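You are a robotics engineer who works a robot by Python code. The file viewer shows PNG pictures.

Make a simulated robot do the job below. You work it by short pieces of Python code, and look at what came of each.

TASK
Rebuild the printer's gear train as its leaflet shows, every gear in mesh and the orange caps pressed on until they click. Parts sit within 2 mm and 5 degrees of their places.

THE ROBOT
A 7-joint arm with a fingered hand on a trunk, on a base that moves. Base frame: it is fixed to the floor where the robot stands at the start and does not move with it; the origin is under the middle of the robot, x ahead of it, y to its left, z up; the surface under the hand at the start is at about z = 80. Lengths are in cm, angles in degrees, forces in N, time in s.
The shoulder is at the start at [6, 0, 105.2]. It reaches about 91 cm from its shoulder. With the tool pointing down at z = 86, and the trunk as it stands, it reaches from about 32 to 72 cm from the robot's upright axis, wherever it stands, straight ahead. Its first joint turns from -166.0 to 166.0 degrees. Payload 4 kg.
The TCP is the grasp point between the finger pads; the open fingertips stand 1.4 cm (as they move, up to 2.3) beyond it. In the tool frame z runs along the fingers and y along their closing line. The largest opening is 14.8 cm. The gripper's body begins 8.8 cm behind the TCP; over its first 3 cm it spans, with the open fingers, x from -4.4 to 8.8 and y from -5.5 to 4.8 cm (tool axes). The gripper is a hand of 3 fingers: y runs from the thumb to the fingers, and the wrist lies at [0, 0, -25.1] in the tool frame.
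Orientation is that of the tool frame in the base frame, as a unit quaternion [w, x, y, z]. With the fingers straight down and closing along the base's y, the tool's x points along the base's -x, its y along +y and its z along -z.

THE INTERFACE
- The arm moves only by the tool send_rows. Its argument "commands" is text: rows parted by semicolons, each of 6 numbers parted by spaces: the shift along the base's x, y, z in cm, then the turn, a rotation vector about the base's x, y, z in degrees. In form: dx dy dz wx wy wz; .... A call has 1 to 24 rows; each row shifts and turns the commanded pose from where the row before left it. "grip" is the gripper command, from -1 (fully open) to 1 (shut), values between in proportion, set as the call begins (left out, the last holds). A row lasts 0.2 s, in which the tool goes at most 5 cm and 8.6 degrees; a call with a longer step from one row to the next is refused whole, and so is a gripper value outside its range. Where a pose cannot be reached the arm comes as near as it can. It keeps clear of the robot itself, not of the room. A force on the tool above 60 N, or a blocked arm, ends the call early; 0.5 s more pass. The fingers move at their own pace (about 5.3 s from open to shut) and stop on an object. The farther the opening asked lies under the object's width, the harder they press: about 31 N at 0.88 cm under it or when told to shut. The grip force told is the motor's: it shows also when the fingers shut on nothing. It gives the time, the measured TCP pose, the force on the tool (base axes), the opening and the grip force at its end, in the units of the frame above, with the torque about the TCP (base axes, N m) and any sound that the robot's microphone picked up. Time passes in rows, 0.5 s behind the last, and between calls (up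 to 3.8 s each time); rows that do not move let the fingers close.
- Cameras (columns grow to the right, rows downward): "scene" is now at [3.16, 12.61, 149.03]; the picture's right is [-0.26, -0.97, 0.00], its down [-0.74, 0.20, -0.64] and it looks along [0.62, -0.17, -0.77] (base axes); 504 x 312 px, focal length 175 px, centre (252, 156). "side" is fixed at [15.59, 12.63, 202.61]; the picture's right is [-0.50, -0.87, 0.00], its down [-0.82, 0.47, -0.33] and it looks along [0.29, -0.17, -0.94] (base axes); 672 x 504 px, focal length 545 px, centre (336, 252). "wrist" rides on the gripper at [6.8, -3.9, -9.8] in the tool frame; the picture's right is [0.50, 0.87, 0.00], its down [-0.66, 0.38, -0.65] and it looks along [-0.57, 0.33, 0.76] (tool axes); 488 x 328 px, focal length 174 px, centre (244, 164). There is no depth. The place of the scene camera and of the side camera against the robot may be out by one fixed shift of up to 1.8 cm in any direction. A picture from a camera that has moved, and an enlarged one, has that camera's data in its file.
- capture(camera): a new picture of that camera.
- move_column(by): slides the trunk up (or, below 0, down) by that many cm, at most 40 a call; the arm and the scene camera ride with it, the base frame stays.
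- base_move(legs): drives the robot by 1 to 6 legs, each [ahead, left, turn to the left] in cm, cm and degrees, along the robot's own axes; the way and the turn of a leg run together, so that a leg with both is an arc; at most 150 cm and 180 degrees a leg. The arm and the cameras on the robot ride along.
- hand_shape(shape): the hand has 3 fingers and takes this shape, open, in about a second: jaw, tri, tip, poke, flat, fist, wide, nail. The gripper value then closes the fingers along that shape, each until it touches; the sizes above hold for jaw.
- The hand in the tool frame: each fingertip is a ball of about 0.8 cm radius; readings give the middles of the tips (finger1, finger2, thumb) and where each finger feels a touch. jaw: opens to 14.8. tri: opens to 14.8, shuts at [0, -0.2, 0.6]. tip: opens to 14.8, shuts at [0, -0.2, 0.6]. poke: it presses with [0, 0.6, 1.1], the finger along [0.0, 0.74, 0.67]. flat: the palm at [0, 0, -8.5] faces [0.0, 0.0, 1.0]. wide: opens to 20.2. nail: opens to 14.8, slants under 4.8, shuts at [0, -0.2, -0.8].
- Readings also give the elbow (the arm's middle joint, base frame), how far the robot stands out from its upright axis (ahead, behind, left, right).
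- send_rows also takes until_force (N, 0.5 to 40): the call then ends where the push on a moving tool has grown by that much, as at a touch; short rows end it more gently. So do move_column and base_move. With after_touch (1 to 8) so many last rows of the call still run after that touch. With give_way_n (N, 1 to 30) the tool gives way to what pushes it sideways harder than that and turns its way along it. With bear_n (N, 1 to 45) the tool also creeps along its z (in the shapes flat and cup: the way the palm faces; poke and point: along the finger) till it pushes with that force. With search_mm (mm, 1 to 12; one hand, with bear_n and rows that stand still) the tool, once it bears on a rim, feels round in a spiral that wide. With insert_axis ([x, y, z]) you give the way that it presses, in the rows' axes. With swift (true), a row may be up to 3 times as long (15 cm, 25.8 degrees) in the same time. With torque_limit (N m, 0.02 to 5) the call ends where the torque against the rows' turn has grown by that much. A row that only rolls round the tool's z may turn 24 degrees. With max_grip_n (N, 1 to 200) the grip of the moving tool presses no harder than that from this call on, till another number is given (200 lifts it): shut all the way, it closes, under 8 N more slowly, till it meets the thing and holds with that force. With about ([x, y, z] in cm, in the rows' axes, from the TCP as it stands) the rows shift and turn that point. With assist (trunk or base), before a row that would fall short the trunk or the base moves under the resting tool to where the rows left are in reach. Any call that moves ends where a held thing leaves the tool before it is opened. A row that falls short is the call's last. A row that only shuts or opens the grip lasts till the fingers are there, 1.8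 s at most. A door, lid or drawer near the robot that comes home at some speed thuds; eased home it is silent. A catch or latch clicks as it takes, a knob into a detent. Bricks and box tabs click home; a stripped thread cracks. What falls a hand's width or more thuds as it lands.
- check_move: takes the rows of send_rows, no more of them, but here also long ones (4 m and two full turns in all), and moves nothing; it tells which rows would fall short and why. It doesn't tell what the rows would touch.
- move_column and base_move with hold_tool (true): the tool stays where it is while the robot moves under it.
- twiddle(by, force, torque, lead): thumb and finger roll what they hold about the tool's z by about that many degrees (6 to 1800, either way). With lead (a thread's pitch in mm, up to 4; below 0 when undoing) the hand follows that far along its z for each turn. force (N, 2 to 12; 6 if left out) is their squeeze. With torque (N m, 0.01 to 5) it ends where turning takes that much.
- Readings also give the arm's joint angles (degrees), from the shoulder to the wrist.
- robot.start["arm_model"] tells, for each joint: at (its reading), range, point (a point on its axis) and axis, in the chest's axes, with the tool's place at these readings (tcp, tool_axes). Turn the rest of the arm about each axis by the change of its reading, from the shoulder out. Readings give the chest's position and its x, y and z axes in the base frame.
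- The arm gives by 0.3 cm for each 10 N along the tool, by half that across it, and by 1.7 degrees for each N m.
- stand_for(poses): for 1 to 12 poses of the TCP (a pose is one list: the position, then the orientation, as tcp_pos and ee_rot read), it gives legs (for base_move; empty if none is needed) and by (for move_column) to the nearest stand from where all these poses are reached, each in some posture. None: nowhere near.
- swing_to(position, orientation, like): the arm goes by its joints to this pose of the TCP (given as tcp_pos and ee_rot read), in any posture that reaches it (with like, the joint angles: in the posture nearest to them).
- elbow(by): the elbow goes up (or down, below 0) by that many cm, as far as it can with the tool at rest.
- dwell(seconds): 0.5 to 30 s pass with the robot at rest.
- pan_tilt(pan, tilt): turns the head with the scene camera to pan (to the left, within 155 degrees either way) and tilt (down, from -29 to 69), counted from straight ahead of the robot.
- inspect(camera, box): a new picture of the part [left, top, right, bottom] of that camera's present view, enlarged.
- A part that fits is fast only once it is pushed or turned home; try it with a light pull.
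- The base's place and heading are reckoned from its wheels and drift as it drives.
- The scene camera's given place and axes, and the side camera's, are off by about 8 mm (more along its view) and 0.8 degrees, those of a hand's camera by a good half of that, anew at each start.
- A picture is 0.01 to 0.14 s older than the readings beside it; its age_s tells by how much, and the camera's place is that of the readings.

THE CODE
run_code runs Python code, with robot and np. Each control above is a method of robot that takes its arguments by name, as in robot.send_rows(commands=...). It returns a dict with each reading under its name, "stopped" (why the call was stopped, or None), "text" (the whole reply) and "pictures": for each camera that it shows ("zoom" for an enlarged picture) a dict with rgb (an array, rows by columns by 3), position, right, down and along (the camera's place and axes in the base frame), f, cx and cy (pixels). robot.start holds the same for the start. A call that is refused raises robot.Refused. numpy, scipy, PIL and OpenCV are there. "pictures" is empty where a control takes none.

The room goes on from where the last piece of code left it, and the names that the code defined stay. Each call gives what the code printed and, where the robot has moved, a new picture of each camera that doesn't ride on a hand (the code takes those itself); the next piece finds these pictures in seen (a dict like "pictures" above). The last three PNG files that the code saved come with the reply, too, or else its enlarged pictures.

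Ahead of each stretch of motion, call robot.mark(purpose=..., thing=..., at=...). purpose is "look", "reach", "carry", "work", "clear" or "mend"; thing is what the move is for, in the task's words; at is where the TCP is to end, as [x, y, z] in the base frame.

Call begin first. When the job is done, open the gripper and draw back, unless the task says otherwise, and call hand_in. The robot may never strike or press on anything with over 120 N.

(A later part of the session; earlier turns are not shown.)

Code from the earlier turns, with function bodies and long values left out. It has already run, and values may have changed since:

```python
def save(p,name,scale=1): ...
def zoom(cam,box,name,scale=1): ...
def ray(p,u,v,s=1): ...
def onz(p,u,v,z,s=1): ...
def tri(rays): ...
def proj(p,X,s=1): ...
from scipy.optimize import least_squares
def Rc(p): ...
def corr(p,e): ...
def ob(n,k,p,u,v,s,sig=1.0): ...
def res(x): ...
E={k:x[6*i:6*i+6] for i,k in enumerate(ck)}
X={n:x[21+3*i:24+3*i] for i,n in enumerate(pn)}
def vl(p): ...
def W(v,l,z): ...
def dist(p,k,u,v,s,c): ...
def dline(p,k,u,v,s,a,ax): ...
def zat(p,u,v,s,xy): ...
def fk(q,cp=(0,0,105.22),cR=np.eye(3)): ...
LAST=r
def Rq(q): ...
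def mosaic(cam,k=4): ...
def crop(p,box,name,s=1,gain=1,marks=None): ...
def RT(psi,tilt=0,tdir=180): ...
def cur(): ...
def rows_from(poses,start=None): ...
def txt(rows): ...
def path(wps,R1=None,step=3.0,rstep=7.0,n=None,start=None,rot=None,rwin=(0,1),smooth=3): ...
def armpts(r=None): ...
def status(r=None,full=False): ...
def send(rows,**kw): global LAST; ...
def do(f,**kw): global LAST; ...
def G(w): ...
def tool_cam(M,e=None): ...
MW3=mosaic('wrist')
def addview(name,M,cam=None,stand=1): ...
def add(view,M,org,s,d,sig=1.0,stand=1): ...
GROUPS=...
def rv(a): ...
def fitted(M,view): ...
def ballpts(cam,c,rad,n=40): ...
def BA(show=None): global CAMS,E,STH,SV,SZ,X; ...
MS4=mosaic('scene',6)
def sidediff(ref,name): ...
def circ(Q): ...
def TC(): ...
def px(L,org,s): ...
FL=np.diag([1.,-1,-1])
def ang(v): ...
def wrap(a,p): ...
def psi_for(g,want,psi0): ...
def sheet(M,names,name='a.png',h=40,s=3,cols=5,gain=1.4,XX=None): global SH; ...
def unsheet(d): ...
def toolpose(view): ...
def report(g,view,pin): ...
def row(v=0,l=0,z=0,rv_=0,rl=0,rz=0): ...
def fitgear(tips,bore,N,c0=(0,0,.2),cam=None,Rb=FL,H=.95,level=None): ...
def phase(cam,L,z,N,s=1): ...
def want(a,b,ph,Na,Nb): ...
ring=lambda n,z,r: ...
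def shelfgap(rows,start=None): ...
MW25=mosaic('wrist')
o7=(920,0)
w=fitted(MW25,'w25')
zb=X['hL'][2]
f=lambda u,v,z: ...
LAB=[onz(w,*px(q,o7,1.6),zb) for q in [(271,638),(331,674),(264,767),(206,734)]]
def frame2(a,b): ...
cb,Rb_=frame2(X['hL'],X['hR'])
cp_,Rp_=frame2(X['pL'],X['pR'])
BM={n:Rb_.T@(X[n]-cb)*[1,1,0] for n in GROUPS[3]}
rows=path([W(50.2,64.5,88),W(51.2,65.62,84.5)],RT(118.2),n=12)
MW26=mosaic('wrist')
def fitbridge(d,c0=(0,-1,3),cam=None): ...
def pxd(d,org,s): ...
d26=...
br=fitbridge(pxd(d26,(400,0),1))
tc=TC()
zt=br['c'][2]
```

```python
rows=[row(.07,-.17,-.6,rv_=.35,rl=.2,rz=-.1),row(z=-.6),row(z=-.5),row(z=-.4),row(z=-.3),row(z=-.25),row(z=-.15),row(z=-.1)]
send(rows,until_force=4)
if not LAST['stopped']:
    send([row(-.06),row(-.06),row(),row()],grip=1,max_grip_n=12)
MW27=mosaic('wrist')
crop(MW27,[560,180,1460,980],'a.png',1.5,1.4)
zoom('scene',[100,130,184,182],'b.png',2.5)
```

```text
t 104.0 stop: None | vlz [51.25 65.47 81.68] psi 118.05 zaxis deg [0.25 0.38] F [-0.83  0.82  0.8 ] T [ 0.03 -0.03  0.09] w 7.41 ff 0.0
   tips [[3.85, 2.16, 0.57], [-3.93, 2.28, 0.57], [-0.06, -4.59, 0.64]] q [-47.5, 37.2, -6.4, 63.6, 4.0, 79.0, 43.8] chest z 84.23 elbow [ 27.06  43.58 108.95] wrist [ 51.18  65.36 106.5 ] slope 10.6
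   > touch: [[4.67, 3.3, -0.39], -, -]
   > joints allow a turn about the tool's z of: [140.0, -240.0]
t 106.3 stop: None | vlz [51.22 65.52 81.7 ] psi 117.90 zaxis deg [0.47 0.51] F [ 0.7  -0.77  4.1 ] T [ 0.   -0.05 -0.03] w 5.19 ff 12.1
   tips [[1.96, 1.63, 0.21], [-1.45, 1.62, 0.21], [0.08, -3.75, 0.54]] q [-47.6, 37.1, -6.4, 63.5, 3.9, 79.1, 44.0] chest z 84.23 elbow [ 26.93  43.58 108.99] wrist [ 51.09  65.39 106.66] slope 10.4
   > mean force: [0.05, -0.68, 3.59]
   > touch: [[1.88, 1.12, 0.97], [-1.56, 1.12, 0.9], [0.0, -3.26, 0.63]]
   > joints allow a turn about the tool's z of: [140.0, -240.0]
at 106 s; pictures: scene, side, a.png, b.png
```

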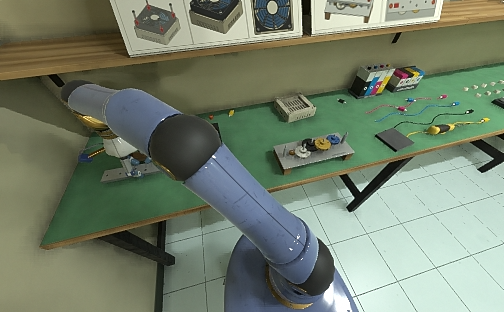

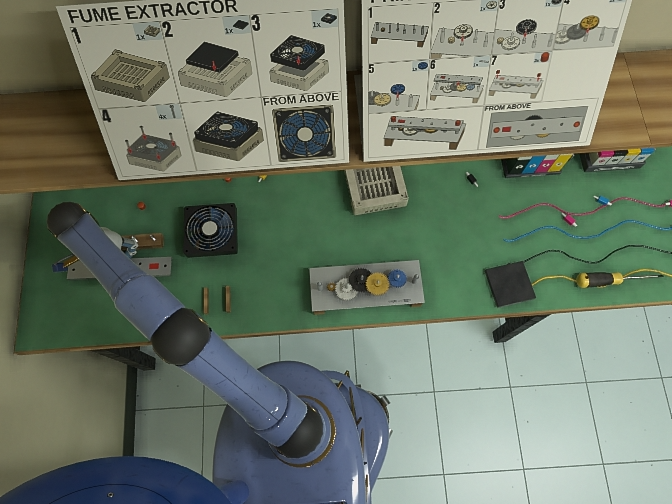

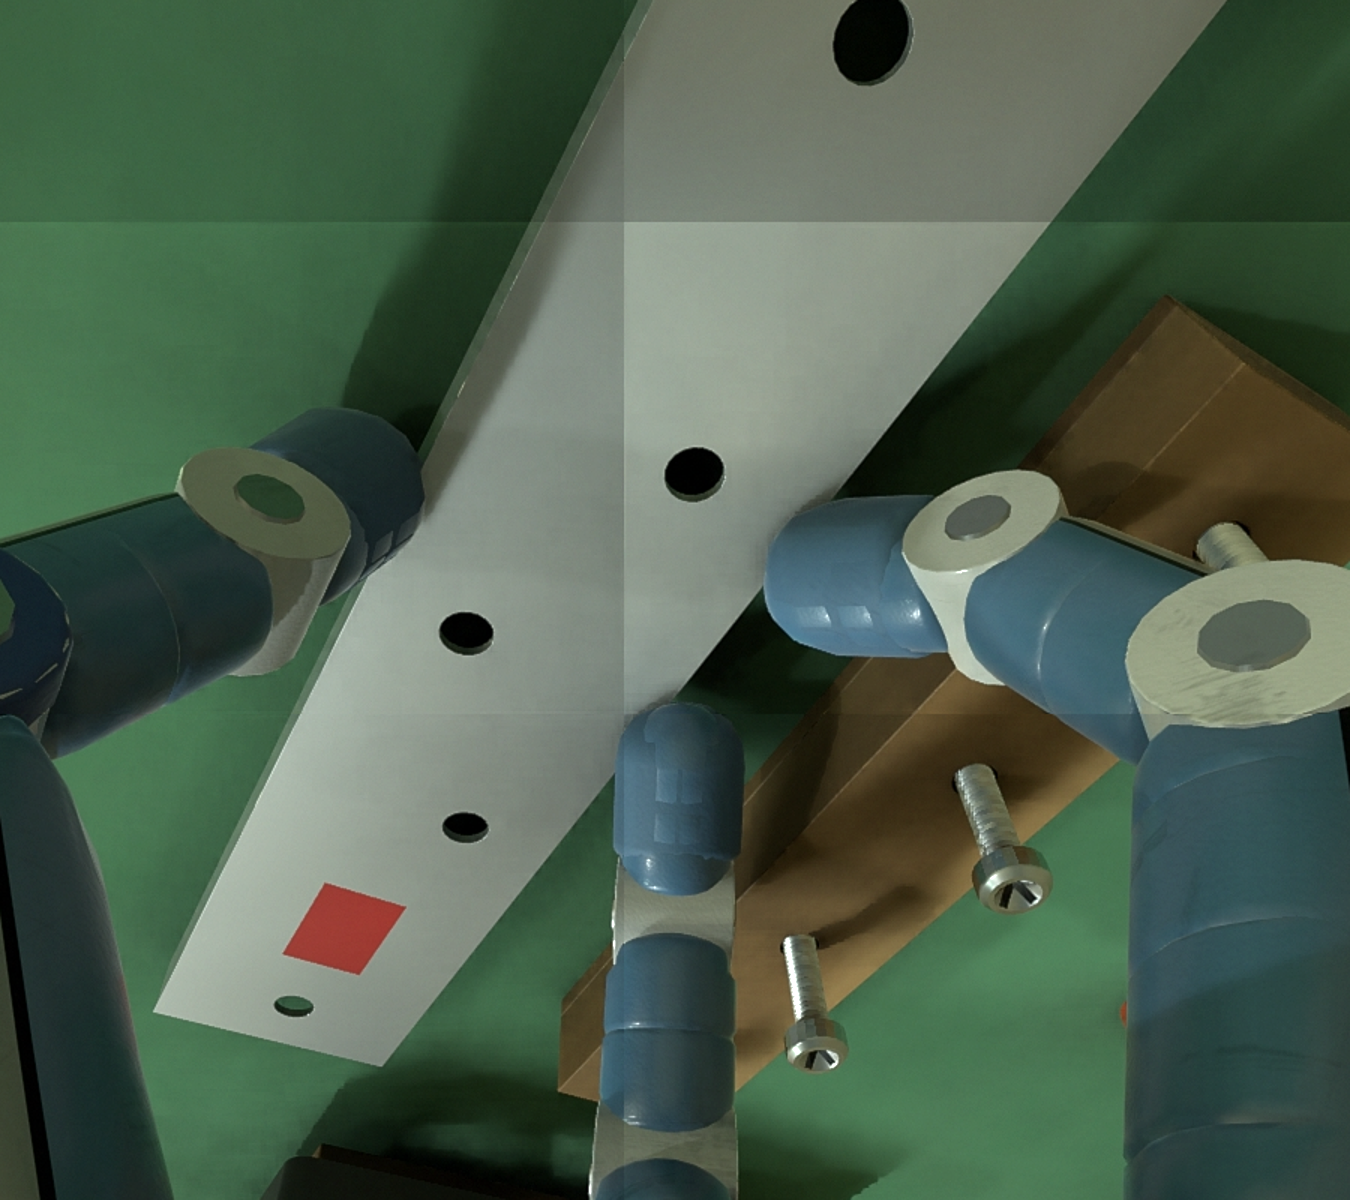

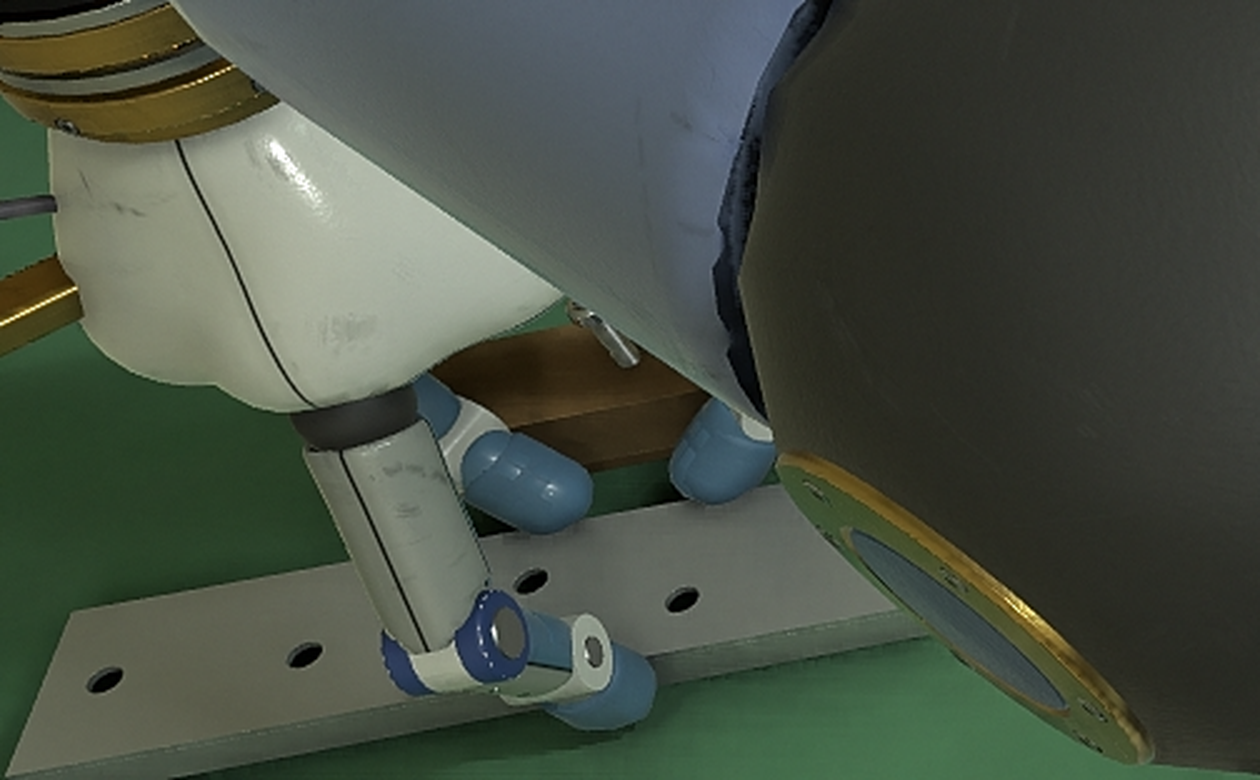

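```python
d27=dict(hB=(873,40),hY=(696,475),hK=(467,634),hW=(466,828),hL=(294,1006),b3=(153,1012),b2=(382,1067),l0=(325,882),l1=(406,907),l2=(360,975),l3=(282,954))
br=fitbridge(pxd(d27,(560,180),1.5))
tc=TC()
print('block bottom corner/top corner', zat(tc,*px((1168,296),(560,180),1.5),1,onz(tc,*px((1245,364),(560,180),1.5),br['c'][2]-1.0)))
crop(MW27,[700,400,1300,820],'a.png',2,1.6,proj(tc,np.vstack([ballpts(tc,np.array(t),.8) for t in LAST['fingertips']])))
crop(MW3,[1760,600,1952,780],'b.png',5,1.8)
crop(MS4,[930,790,1050,910],'c.png',7,1.8)
```

```text
bridge in tool [ 0.08 -1.04  0.56] rot [ 2.27 -0.18  0.14] rms 0.35 sd [0.01 0.01 0.02 0.29 0.1  0.04]
block bottom corner/top corner 1.453636774320394
at 106 s; pictures: a.png, b.png, c.png
```

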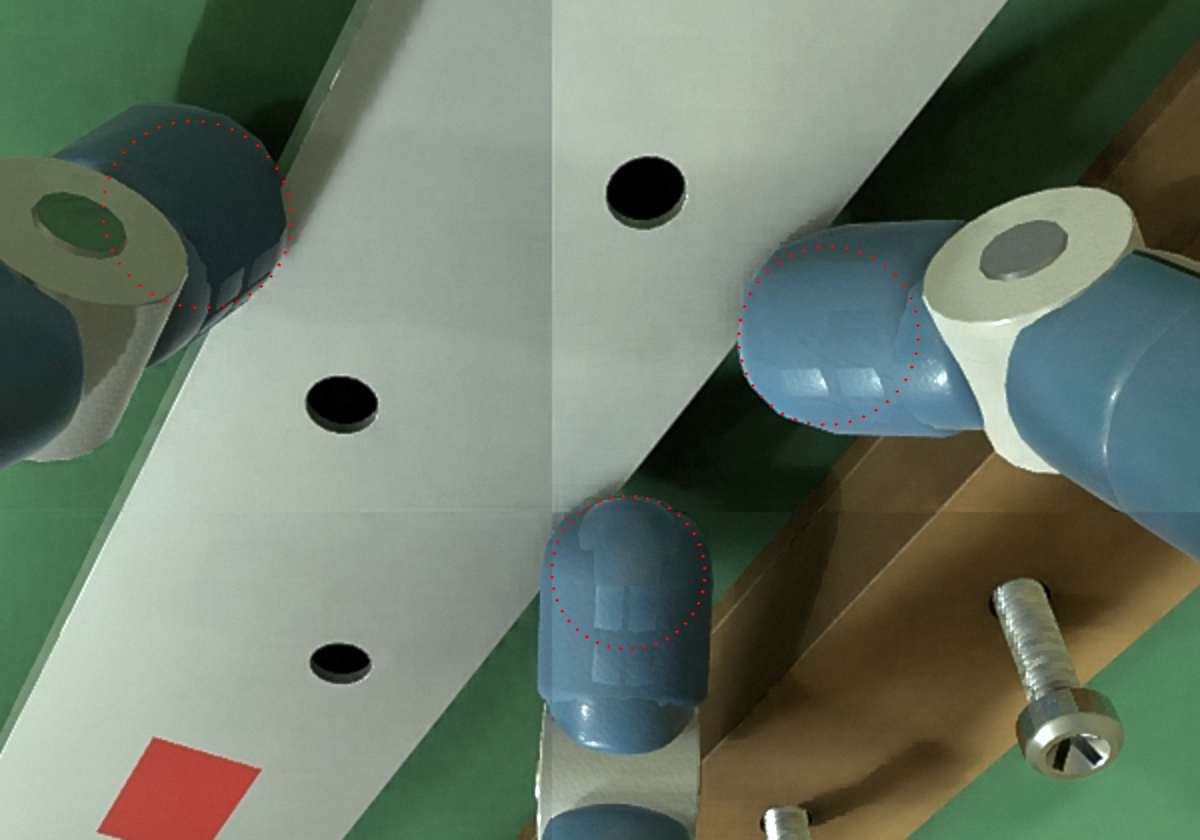

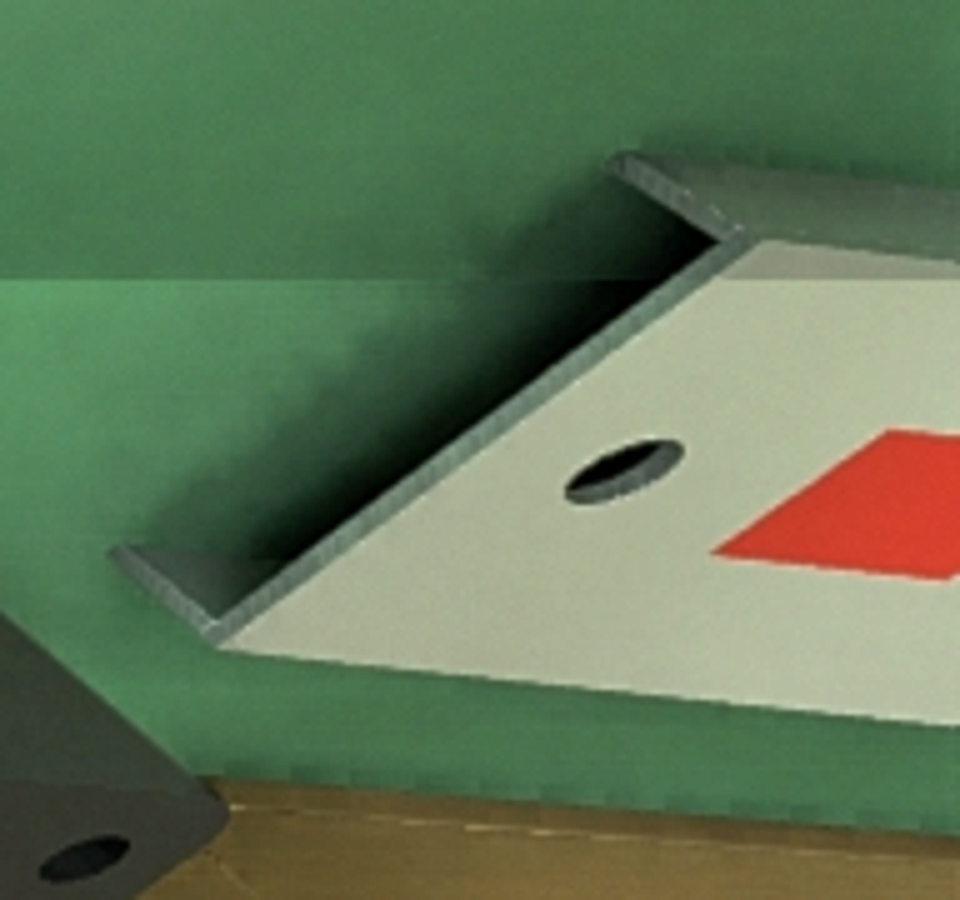

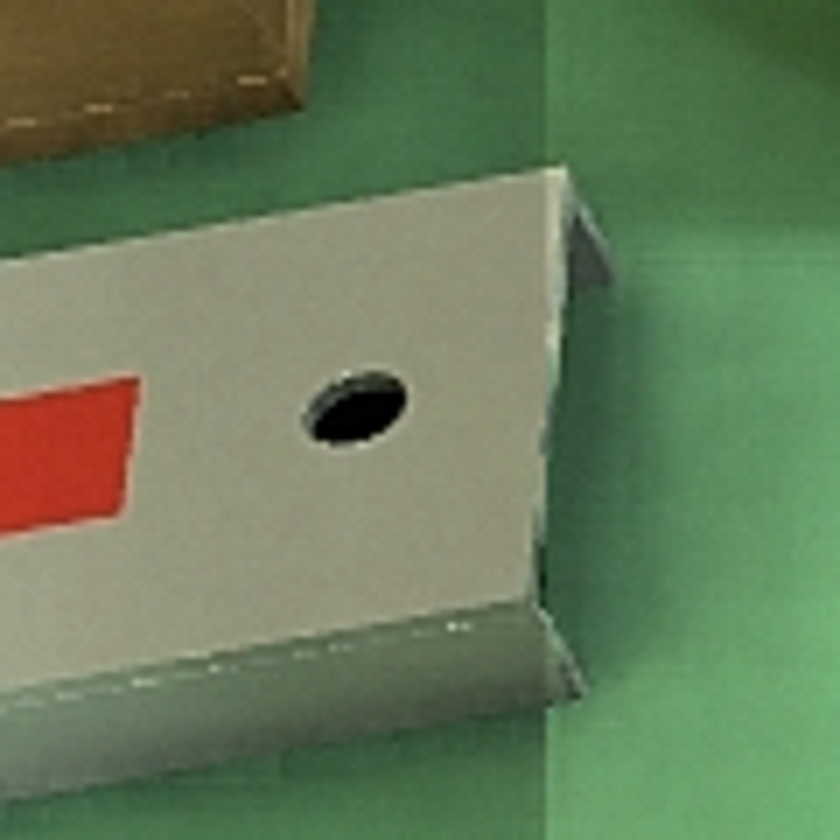

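```python
p,R=cur()
robot.mark(purpose='mend',thing='bridge plate',at=[float(p[0]),float(p[1]),81.4])
send([row(rl=.5,rv_=-.2),row(rl=.4,rv_=-.2),row()],grip=G(7.1))
send([row(z=-.1)]*7,until_force=3)
MW28=mosaic('wrist')
crop(MW28,[560,180,1460,980],'a.png',1.5,1.4)
```

```text
t 107.4 stop: None | vlz [51.14 65.57 81.5 ] psi 118.46 zaxis deg [-0.89 -0.1 ] F [-0.26  0.54  1.2 ] T [-0.05 -0.02  0.  ] w 6.95 ff 0.0
   tips [[3.2, 2.11, 0.55], [-3.02, 2.05, 0.48], [-0.01, -4.7, 0.64]] q [-47.1, 38.2, -6.1, 61.8, 4.4, 80.8, 43.3] chest z 84.22 elbow [ 27.64  43.67 108.74] wrist [ 51.62  65.59 106.52] slope 9.8
   > joints allow a turn about the tool's z of: [140.0, -240.0]
t 108.5 stop: stopped in row 3: the force on the tool changed by as much as was asked; the commanded pose now lies on the row's line, as far along as the tool got | vlz [51.15 65.59 81.51] psi 118.46 zaxis deg [-0.83 -0.01] F [-0.32 -0.49  1.4 ] T [ 0.05 -0.03  0.01] w 7.12 ff 0.0
   tips [[3.85, 2.26, 0.61], [-3.76, 2.21, 0.64], [-0.03, -4.45, 0.62]] q [-47.1, 38.2, -6.1, 61.9, 4.4, 80.7, 43.3] chest z 84.23 elbow [ 27.64  43.67 108.74] wrist [ 51.62  65.56 106.47] slope 9.9
   > touch: [[3.7, 2.61, 1.33], -, -]
   > joints allow a turn about the tool's z of: [140.0, -240.0]
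   > stopped in row 3: the force on the tool changed by as much as was asked; the commanded pose now lies on the row's line, as far along as the tool got
at 108 s; pictures: scene, side, a.png
```

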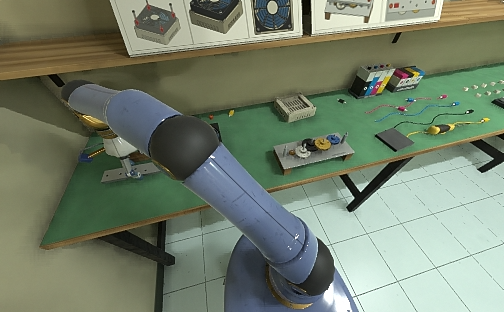

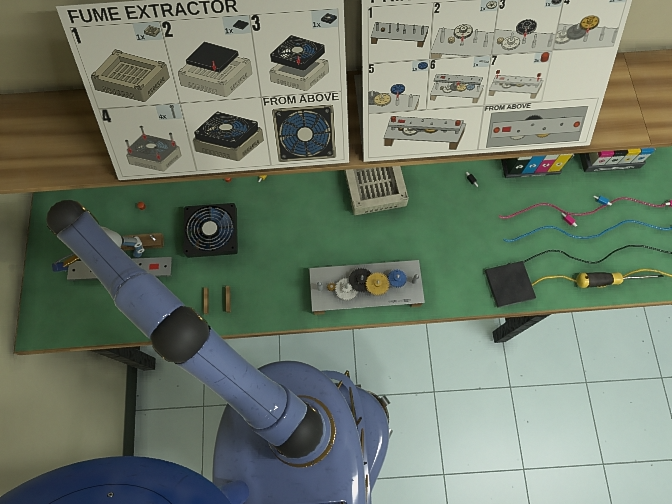

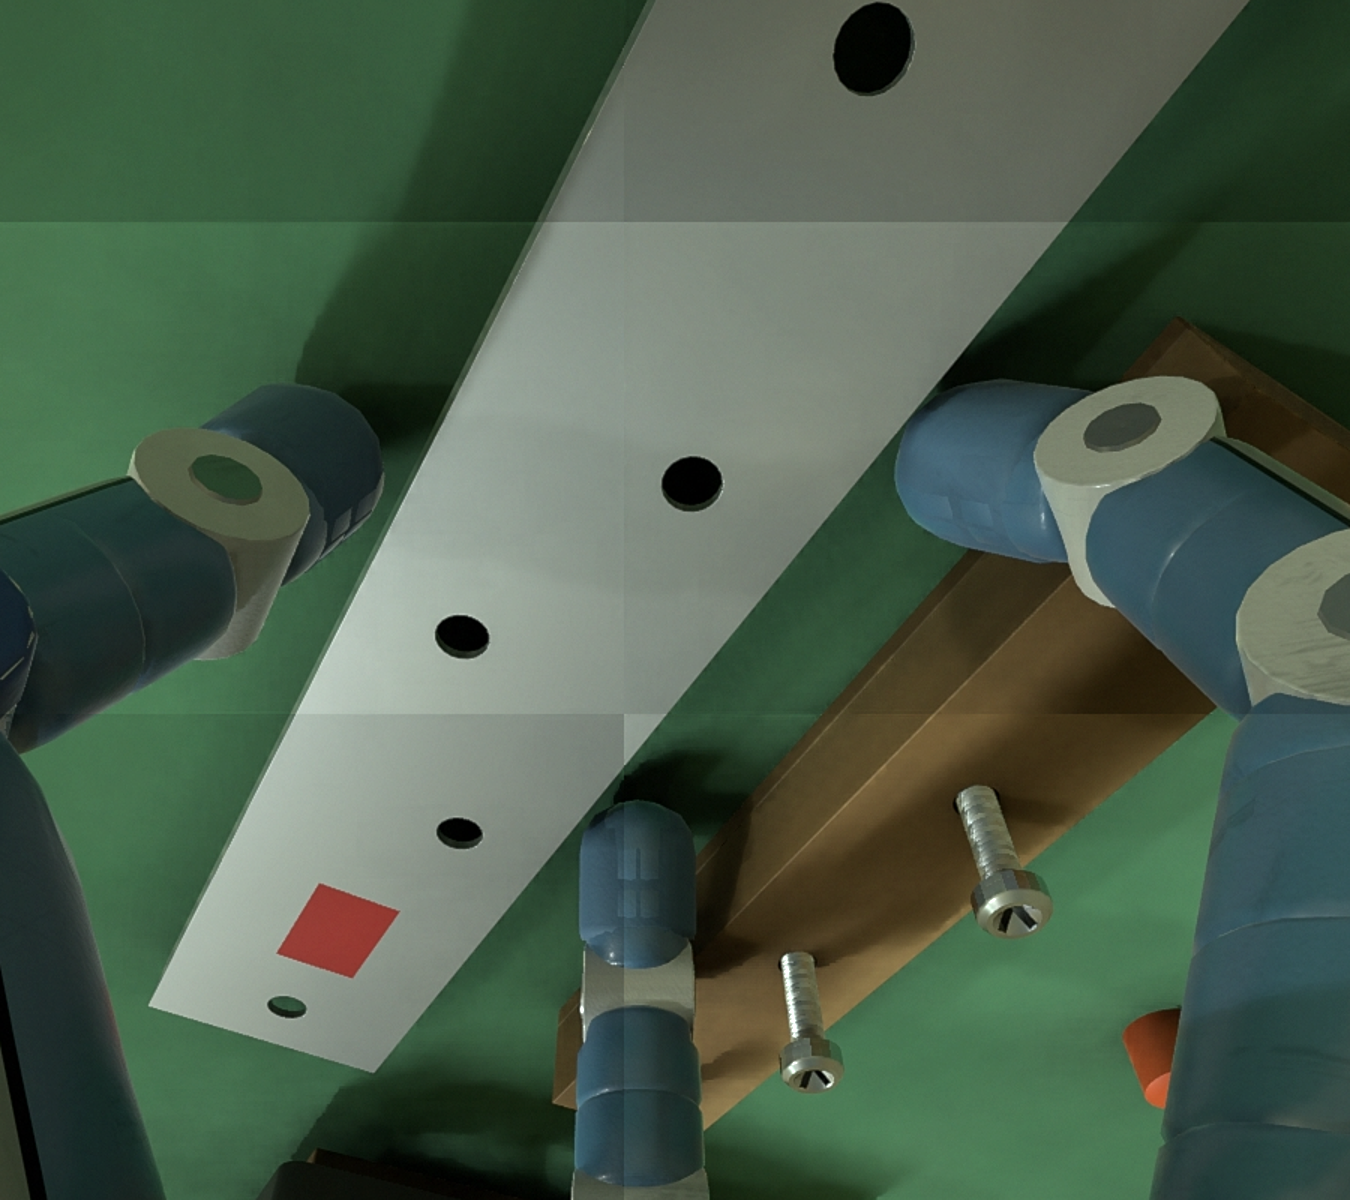

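```python
send([row(z=-.06),row(z=-.06),row(),row()],grip=G(5.4),max_grip_n=9)
MW29=mosaic('wrist')
crop(MW29,[560,180,1460,980],'a.png',1.5,1.4)
```

```text
t 110.4 stop: None | vlz [51.41 65.65 81.43] psi 118.30 zaxis deg [-0.92  0.05] F [ 1.56 -0.48  2.7 ] T [ 0.   -0.03 -0.04] w 5.53 ff 5.6
   tips [[2.59, 1.78, 0.49], [-2.65, 1.65, 0.5], [0.02, -3.83, 0.6]] q [-47.1, 38.4, -6.1, 61.7, 4.4, 80.7, 43.3] chest z 84.23 elbow [ 27.6   43.86 108.76] wrist [ 51.68  65.63 106.39] slope 9.9
   > mean force: [0.79, -0.52, 1.65]
   > touch: [[2.72, 1.22, 0.49], [-2.64, 1.05, 0.5], [0.0, -3.17, 0.6]]
   > joints allow a turn about the tool's z of: [140.0, -240.0]
at 110 s; pictures: scene, side, a.png
```

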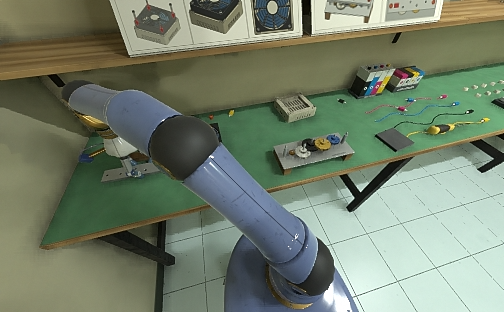

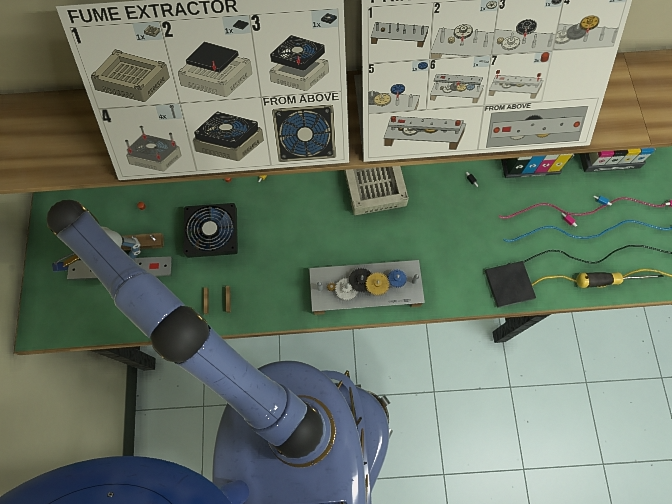

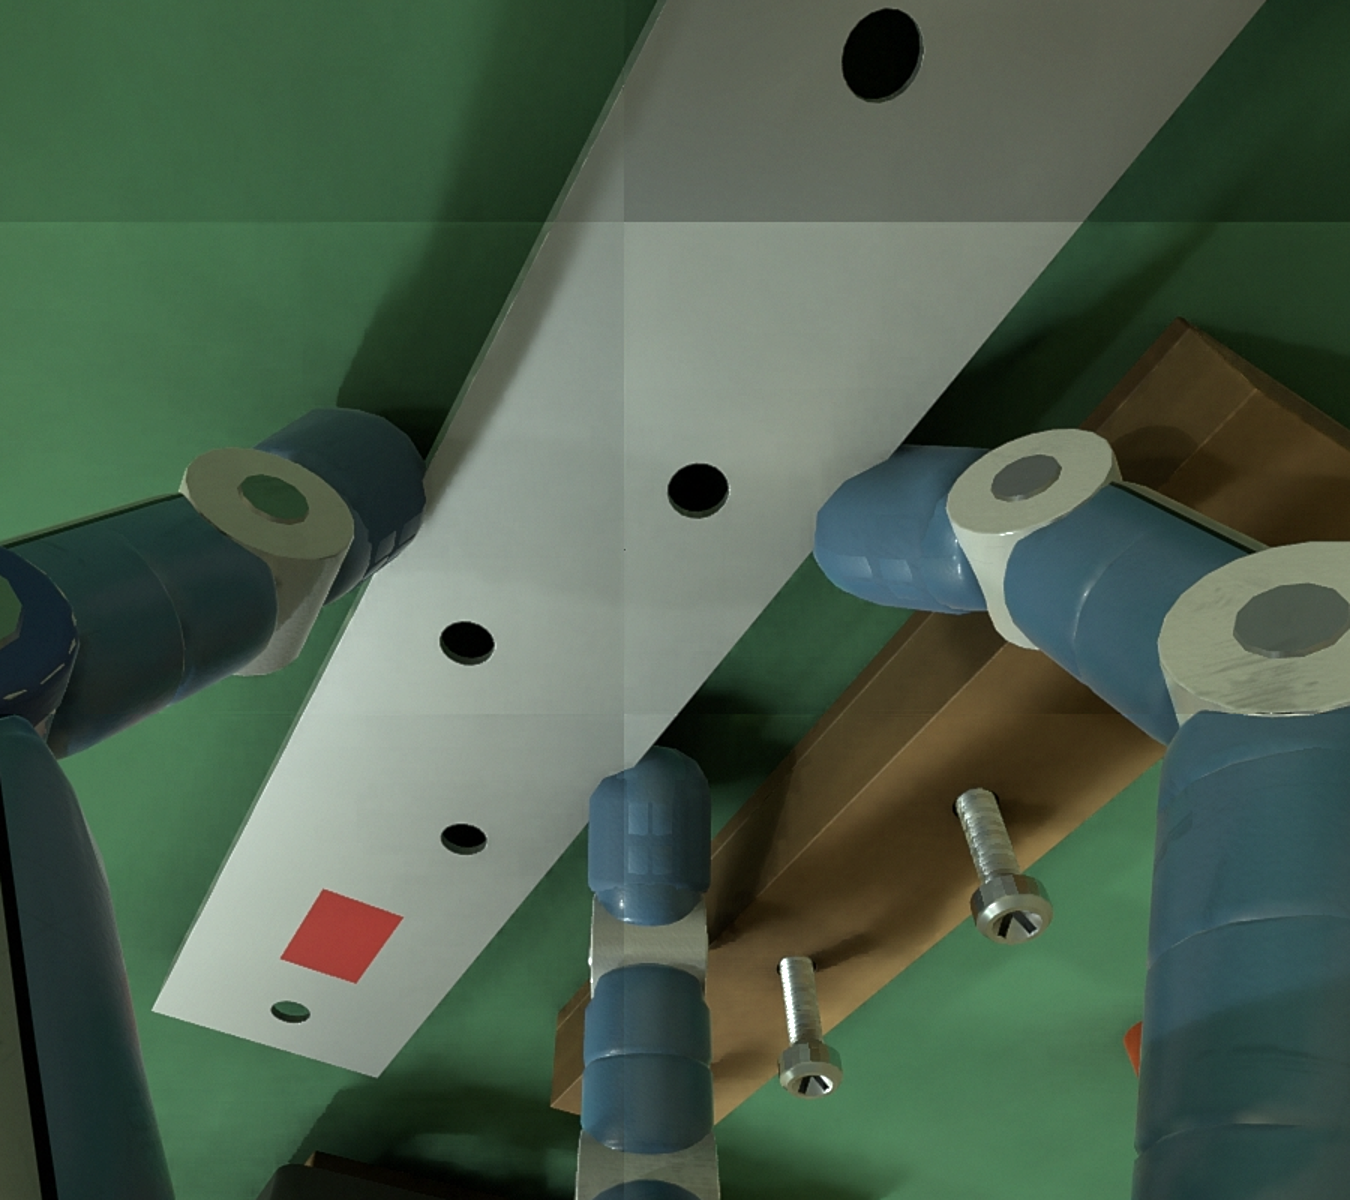

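```python
robot.mark(purpose='carry',thing='bridge plate',at=[float(a) for a in W(39.6,9.1,88.1)])
rows=[row(z=.2),row(z=.3),row(-.1,z=.5),row(-.5,z=.8),row(-1,-.2,1.1),row(-1.3,-.5,1.3),row(-1.2,-.8,1.3),row(-.8,-.8,1.0)]
print(shelfgap(rows))
send(rows)
MW30=mosaic('wrist')
crop(MW30,[560,180,1460,980],'a.png',1.5,1.4)
```

```text
[2.   1.79 1.55 1.54 2.11 3.26 4.46 5.25]
t 111.9 stop: stopped in row 6: the held thing left the tool; the commanded pose is now the measured one | vlz [48.78 64.99 84.91] psi 118.46 zaxis deg [-0.83 -0.01] F [-0.16 -1.29 -0.3 ] T [-0.02  0.02  0.02] w 5.32 ff 0.1
   tips [[2.97, 1.72, 0.62], [-2.95, 1.75, 0.59], [0.09, -3.53, 0.55]] q [-48.6, 33.4, -6.0, 64.0, 3.8, 83.3, 44.9] chest z 84.23 elbow [ 25.74  42.54 110.69] wrist [ 49.25  65.06 109.88] slope 7.2
   > joints allow a turn about the tool's z of: [140.0, -240.0]
   > stopped in row 6: the held thing left the tool; the commanded pose is now the measured one
at 112 s; pictures: scene, side, a.png
```

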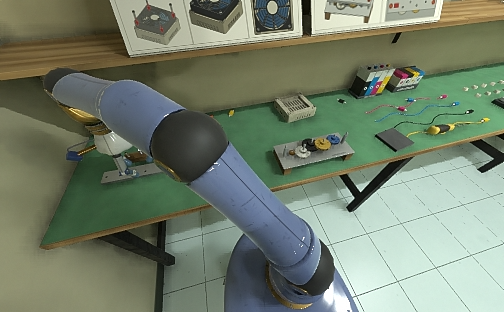

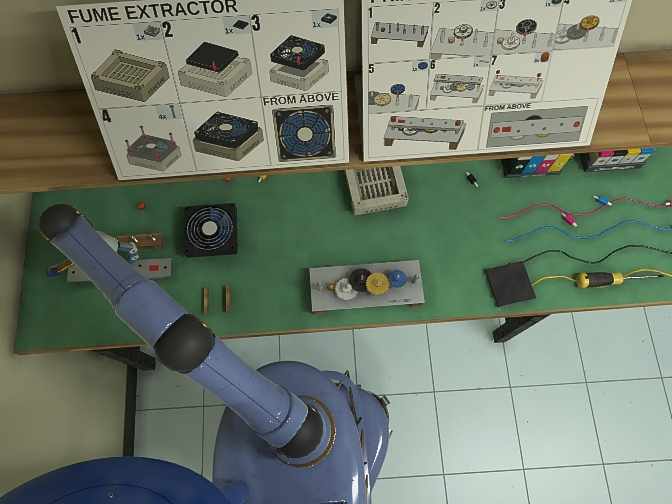

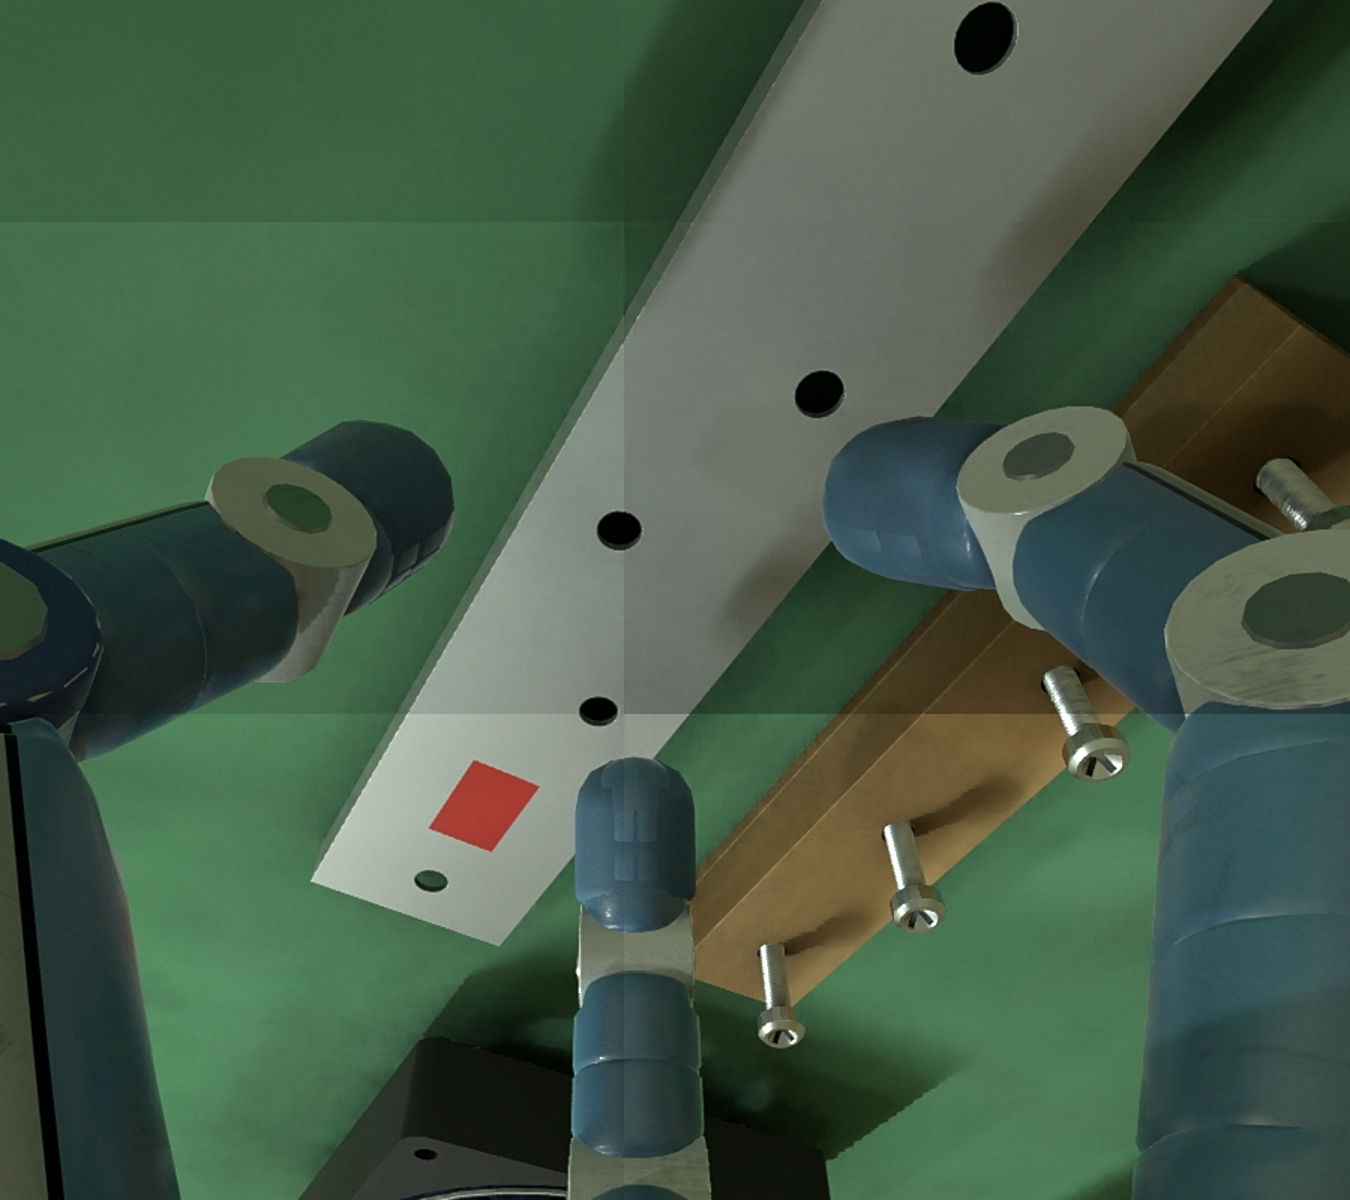

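```python
d30=dict(hB=(986,38),hY=(820,394),hK=(620,530),hW=(598,711),hL=(431,881),b3=(311,882),b2=(500,946),l0=(474,760),l1=(540,786),l2=(492,852),l3=(429,828))
br=fitbridge(pxd(d30,(560,180),1.5))
p,R=cur(); print(vl(p+R@br['c']),ang(R@br['R'][:,0]),np.degrees(vl(R@br['R'][:,2])))
Rn=RT(ang(R@br['R'][:,0])+30,tilt=.5,tdir=0)
tg=p+R@br['c']-Rn@np.array([0,-1.0,0]); tg[2]+=0.55; print(vl(tg))
robot.mark(purpose='mend',thing='bridge plate',at=[float(a) for a in tg])
rows=path([tg+[0,0,2.3],tg],Rn,n=7,rwin=(0,.5)); print(shelfgap(rows).min())
send(np.vstack([rows]+[row(z=-.08)]*6),grip=G(7.3),until_force=3)
MW31=mosaic('wrist')
crop(MW31,[560,180,1460,980],'a.png',1.5,1.4)
```

```text
bridge in tool [0.67 0.9  3.83] rot [-0.5   0.19 -0.04] rms 0.27 sd [0.01 0.01 0.03 0.38 0.14 0.06]
[49.64 65.63 81.06] 88.49839516306534 [ 0.32 -0.16 57.29]
[50.64 65.61 81.61]
1.869040982475921
t 115.2 stop: stopped in row 12: the force on the tool changed by as much as was asked; the commanded pose now lies on the row's line, as far along as the tool got | vlz [50.78 65.69 81.49] psi 118.31 zaxis deg [-0.32 -0.07] F [-0.58 -0.17  0.2 ] T [ 0.05 -0.02 -0.03] w 7.3 ff 0.1
   tips [[3.86, 2.19, 0.58], [-3.77, 2.18, 0.62], [0.0, -4.44, 0.61]] q [-47.7, 37.4, -5.9, 63.2, 3.8, 79.9, 44.0] chest z 84.22 elbow [ 26.98  43.68 108.67] wrist [ 50.93  65.77 106.5 ] slope 10.4
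   > touch: [[3.71, 2.51, 1.46], -, -]
   > joints allow a turn about the tool's z of: [140.0, -240.0]
   > stopped in row 12: the force on the tool changed by as much as was asked; the commanded pose now lies on the row's line, as far along as the tool got
at 115 s; pictures: scene, side, a.png
```

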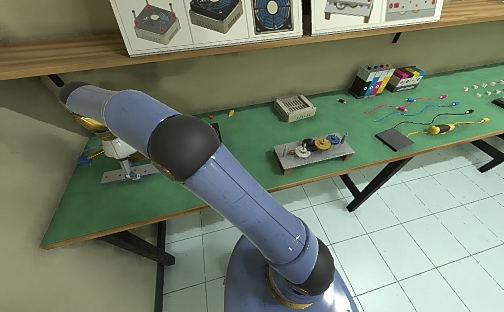

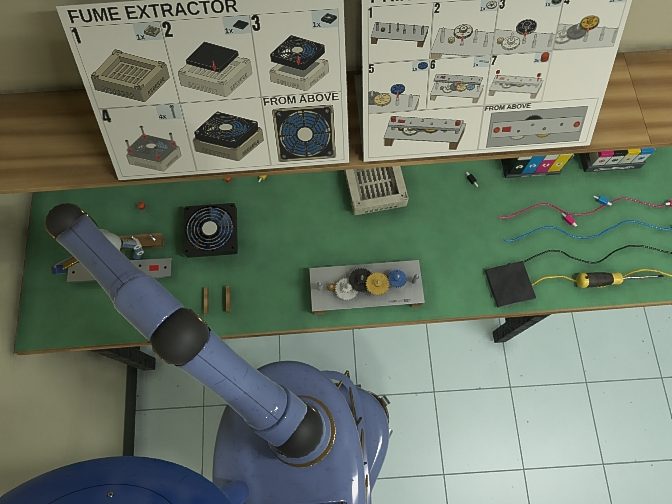

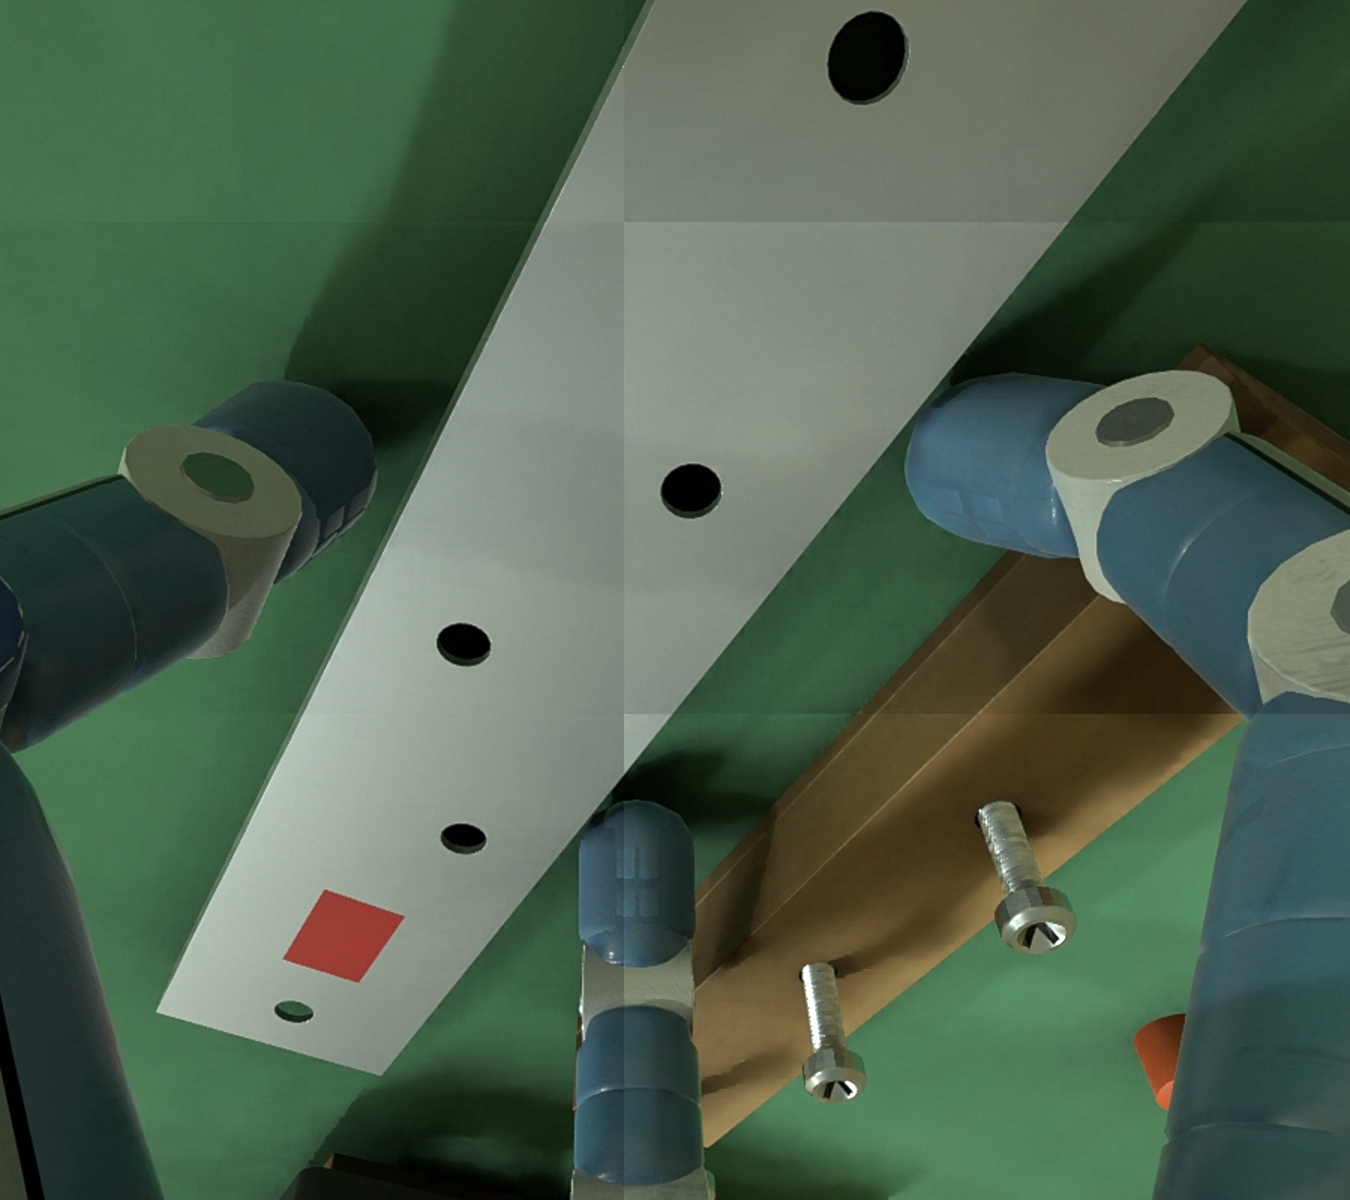

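```python
send([row()]*6,grip=1,max_grip_n=14,bear_n=3)
MW32=mosaic('wrist')
crop(MW32,[560,180,1460,980],'a.png',1.5,1.4)
zoom('scene',[100,135,184,187],'b.png',2.5)
```

```text
t 118.3 stop: None | vlz [50.76 65.7  81.62] psi 118.31 zaxis deg [-0.19 -0.29] F [0.46 0.44 3.8 ] T [ 0.   -0.08 -0.01] w 5.12 ff 13.5
   tips [[1.27, 1.46, 0.26], [-1.59, 1.47, 0.21], [0.01, -3.84, 0.63]] q [-47.8, 37.3, -6.0, 63.4, 3.7, 79.8, 44.1] chest z 84.23 elbow [ 27.18  43.67 109.01] wrist [ 50.86  65.75 106.51] slope 10.5
   > mean force: [0.84, 0.15, 3.63]
   > touch: [[1.29, 0.95, 0.65], [-1.64, 1.06, 0.71], [0.01, -3.39, 0.63]]
   > joints allow a turn about the tool's z of: [140.0, -240.0]
at 118 s; pictures: scene, side, a.png, b.png
```

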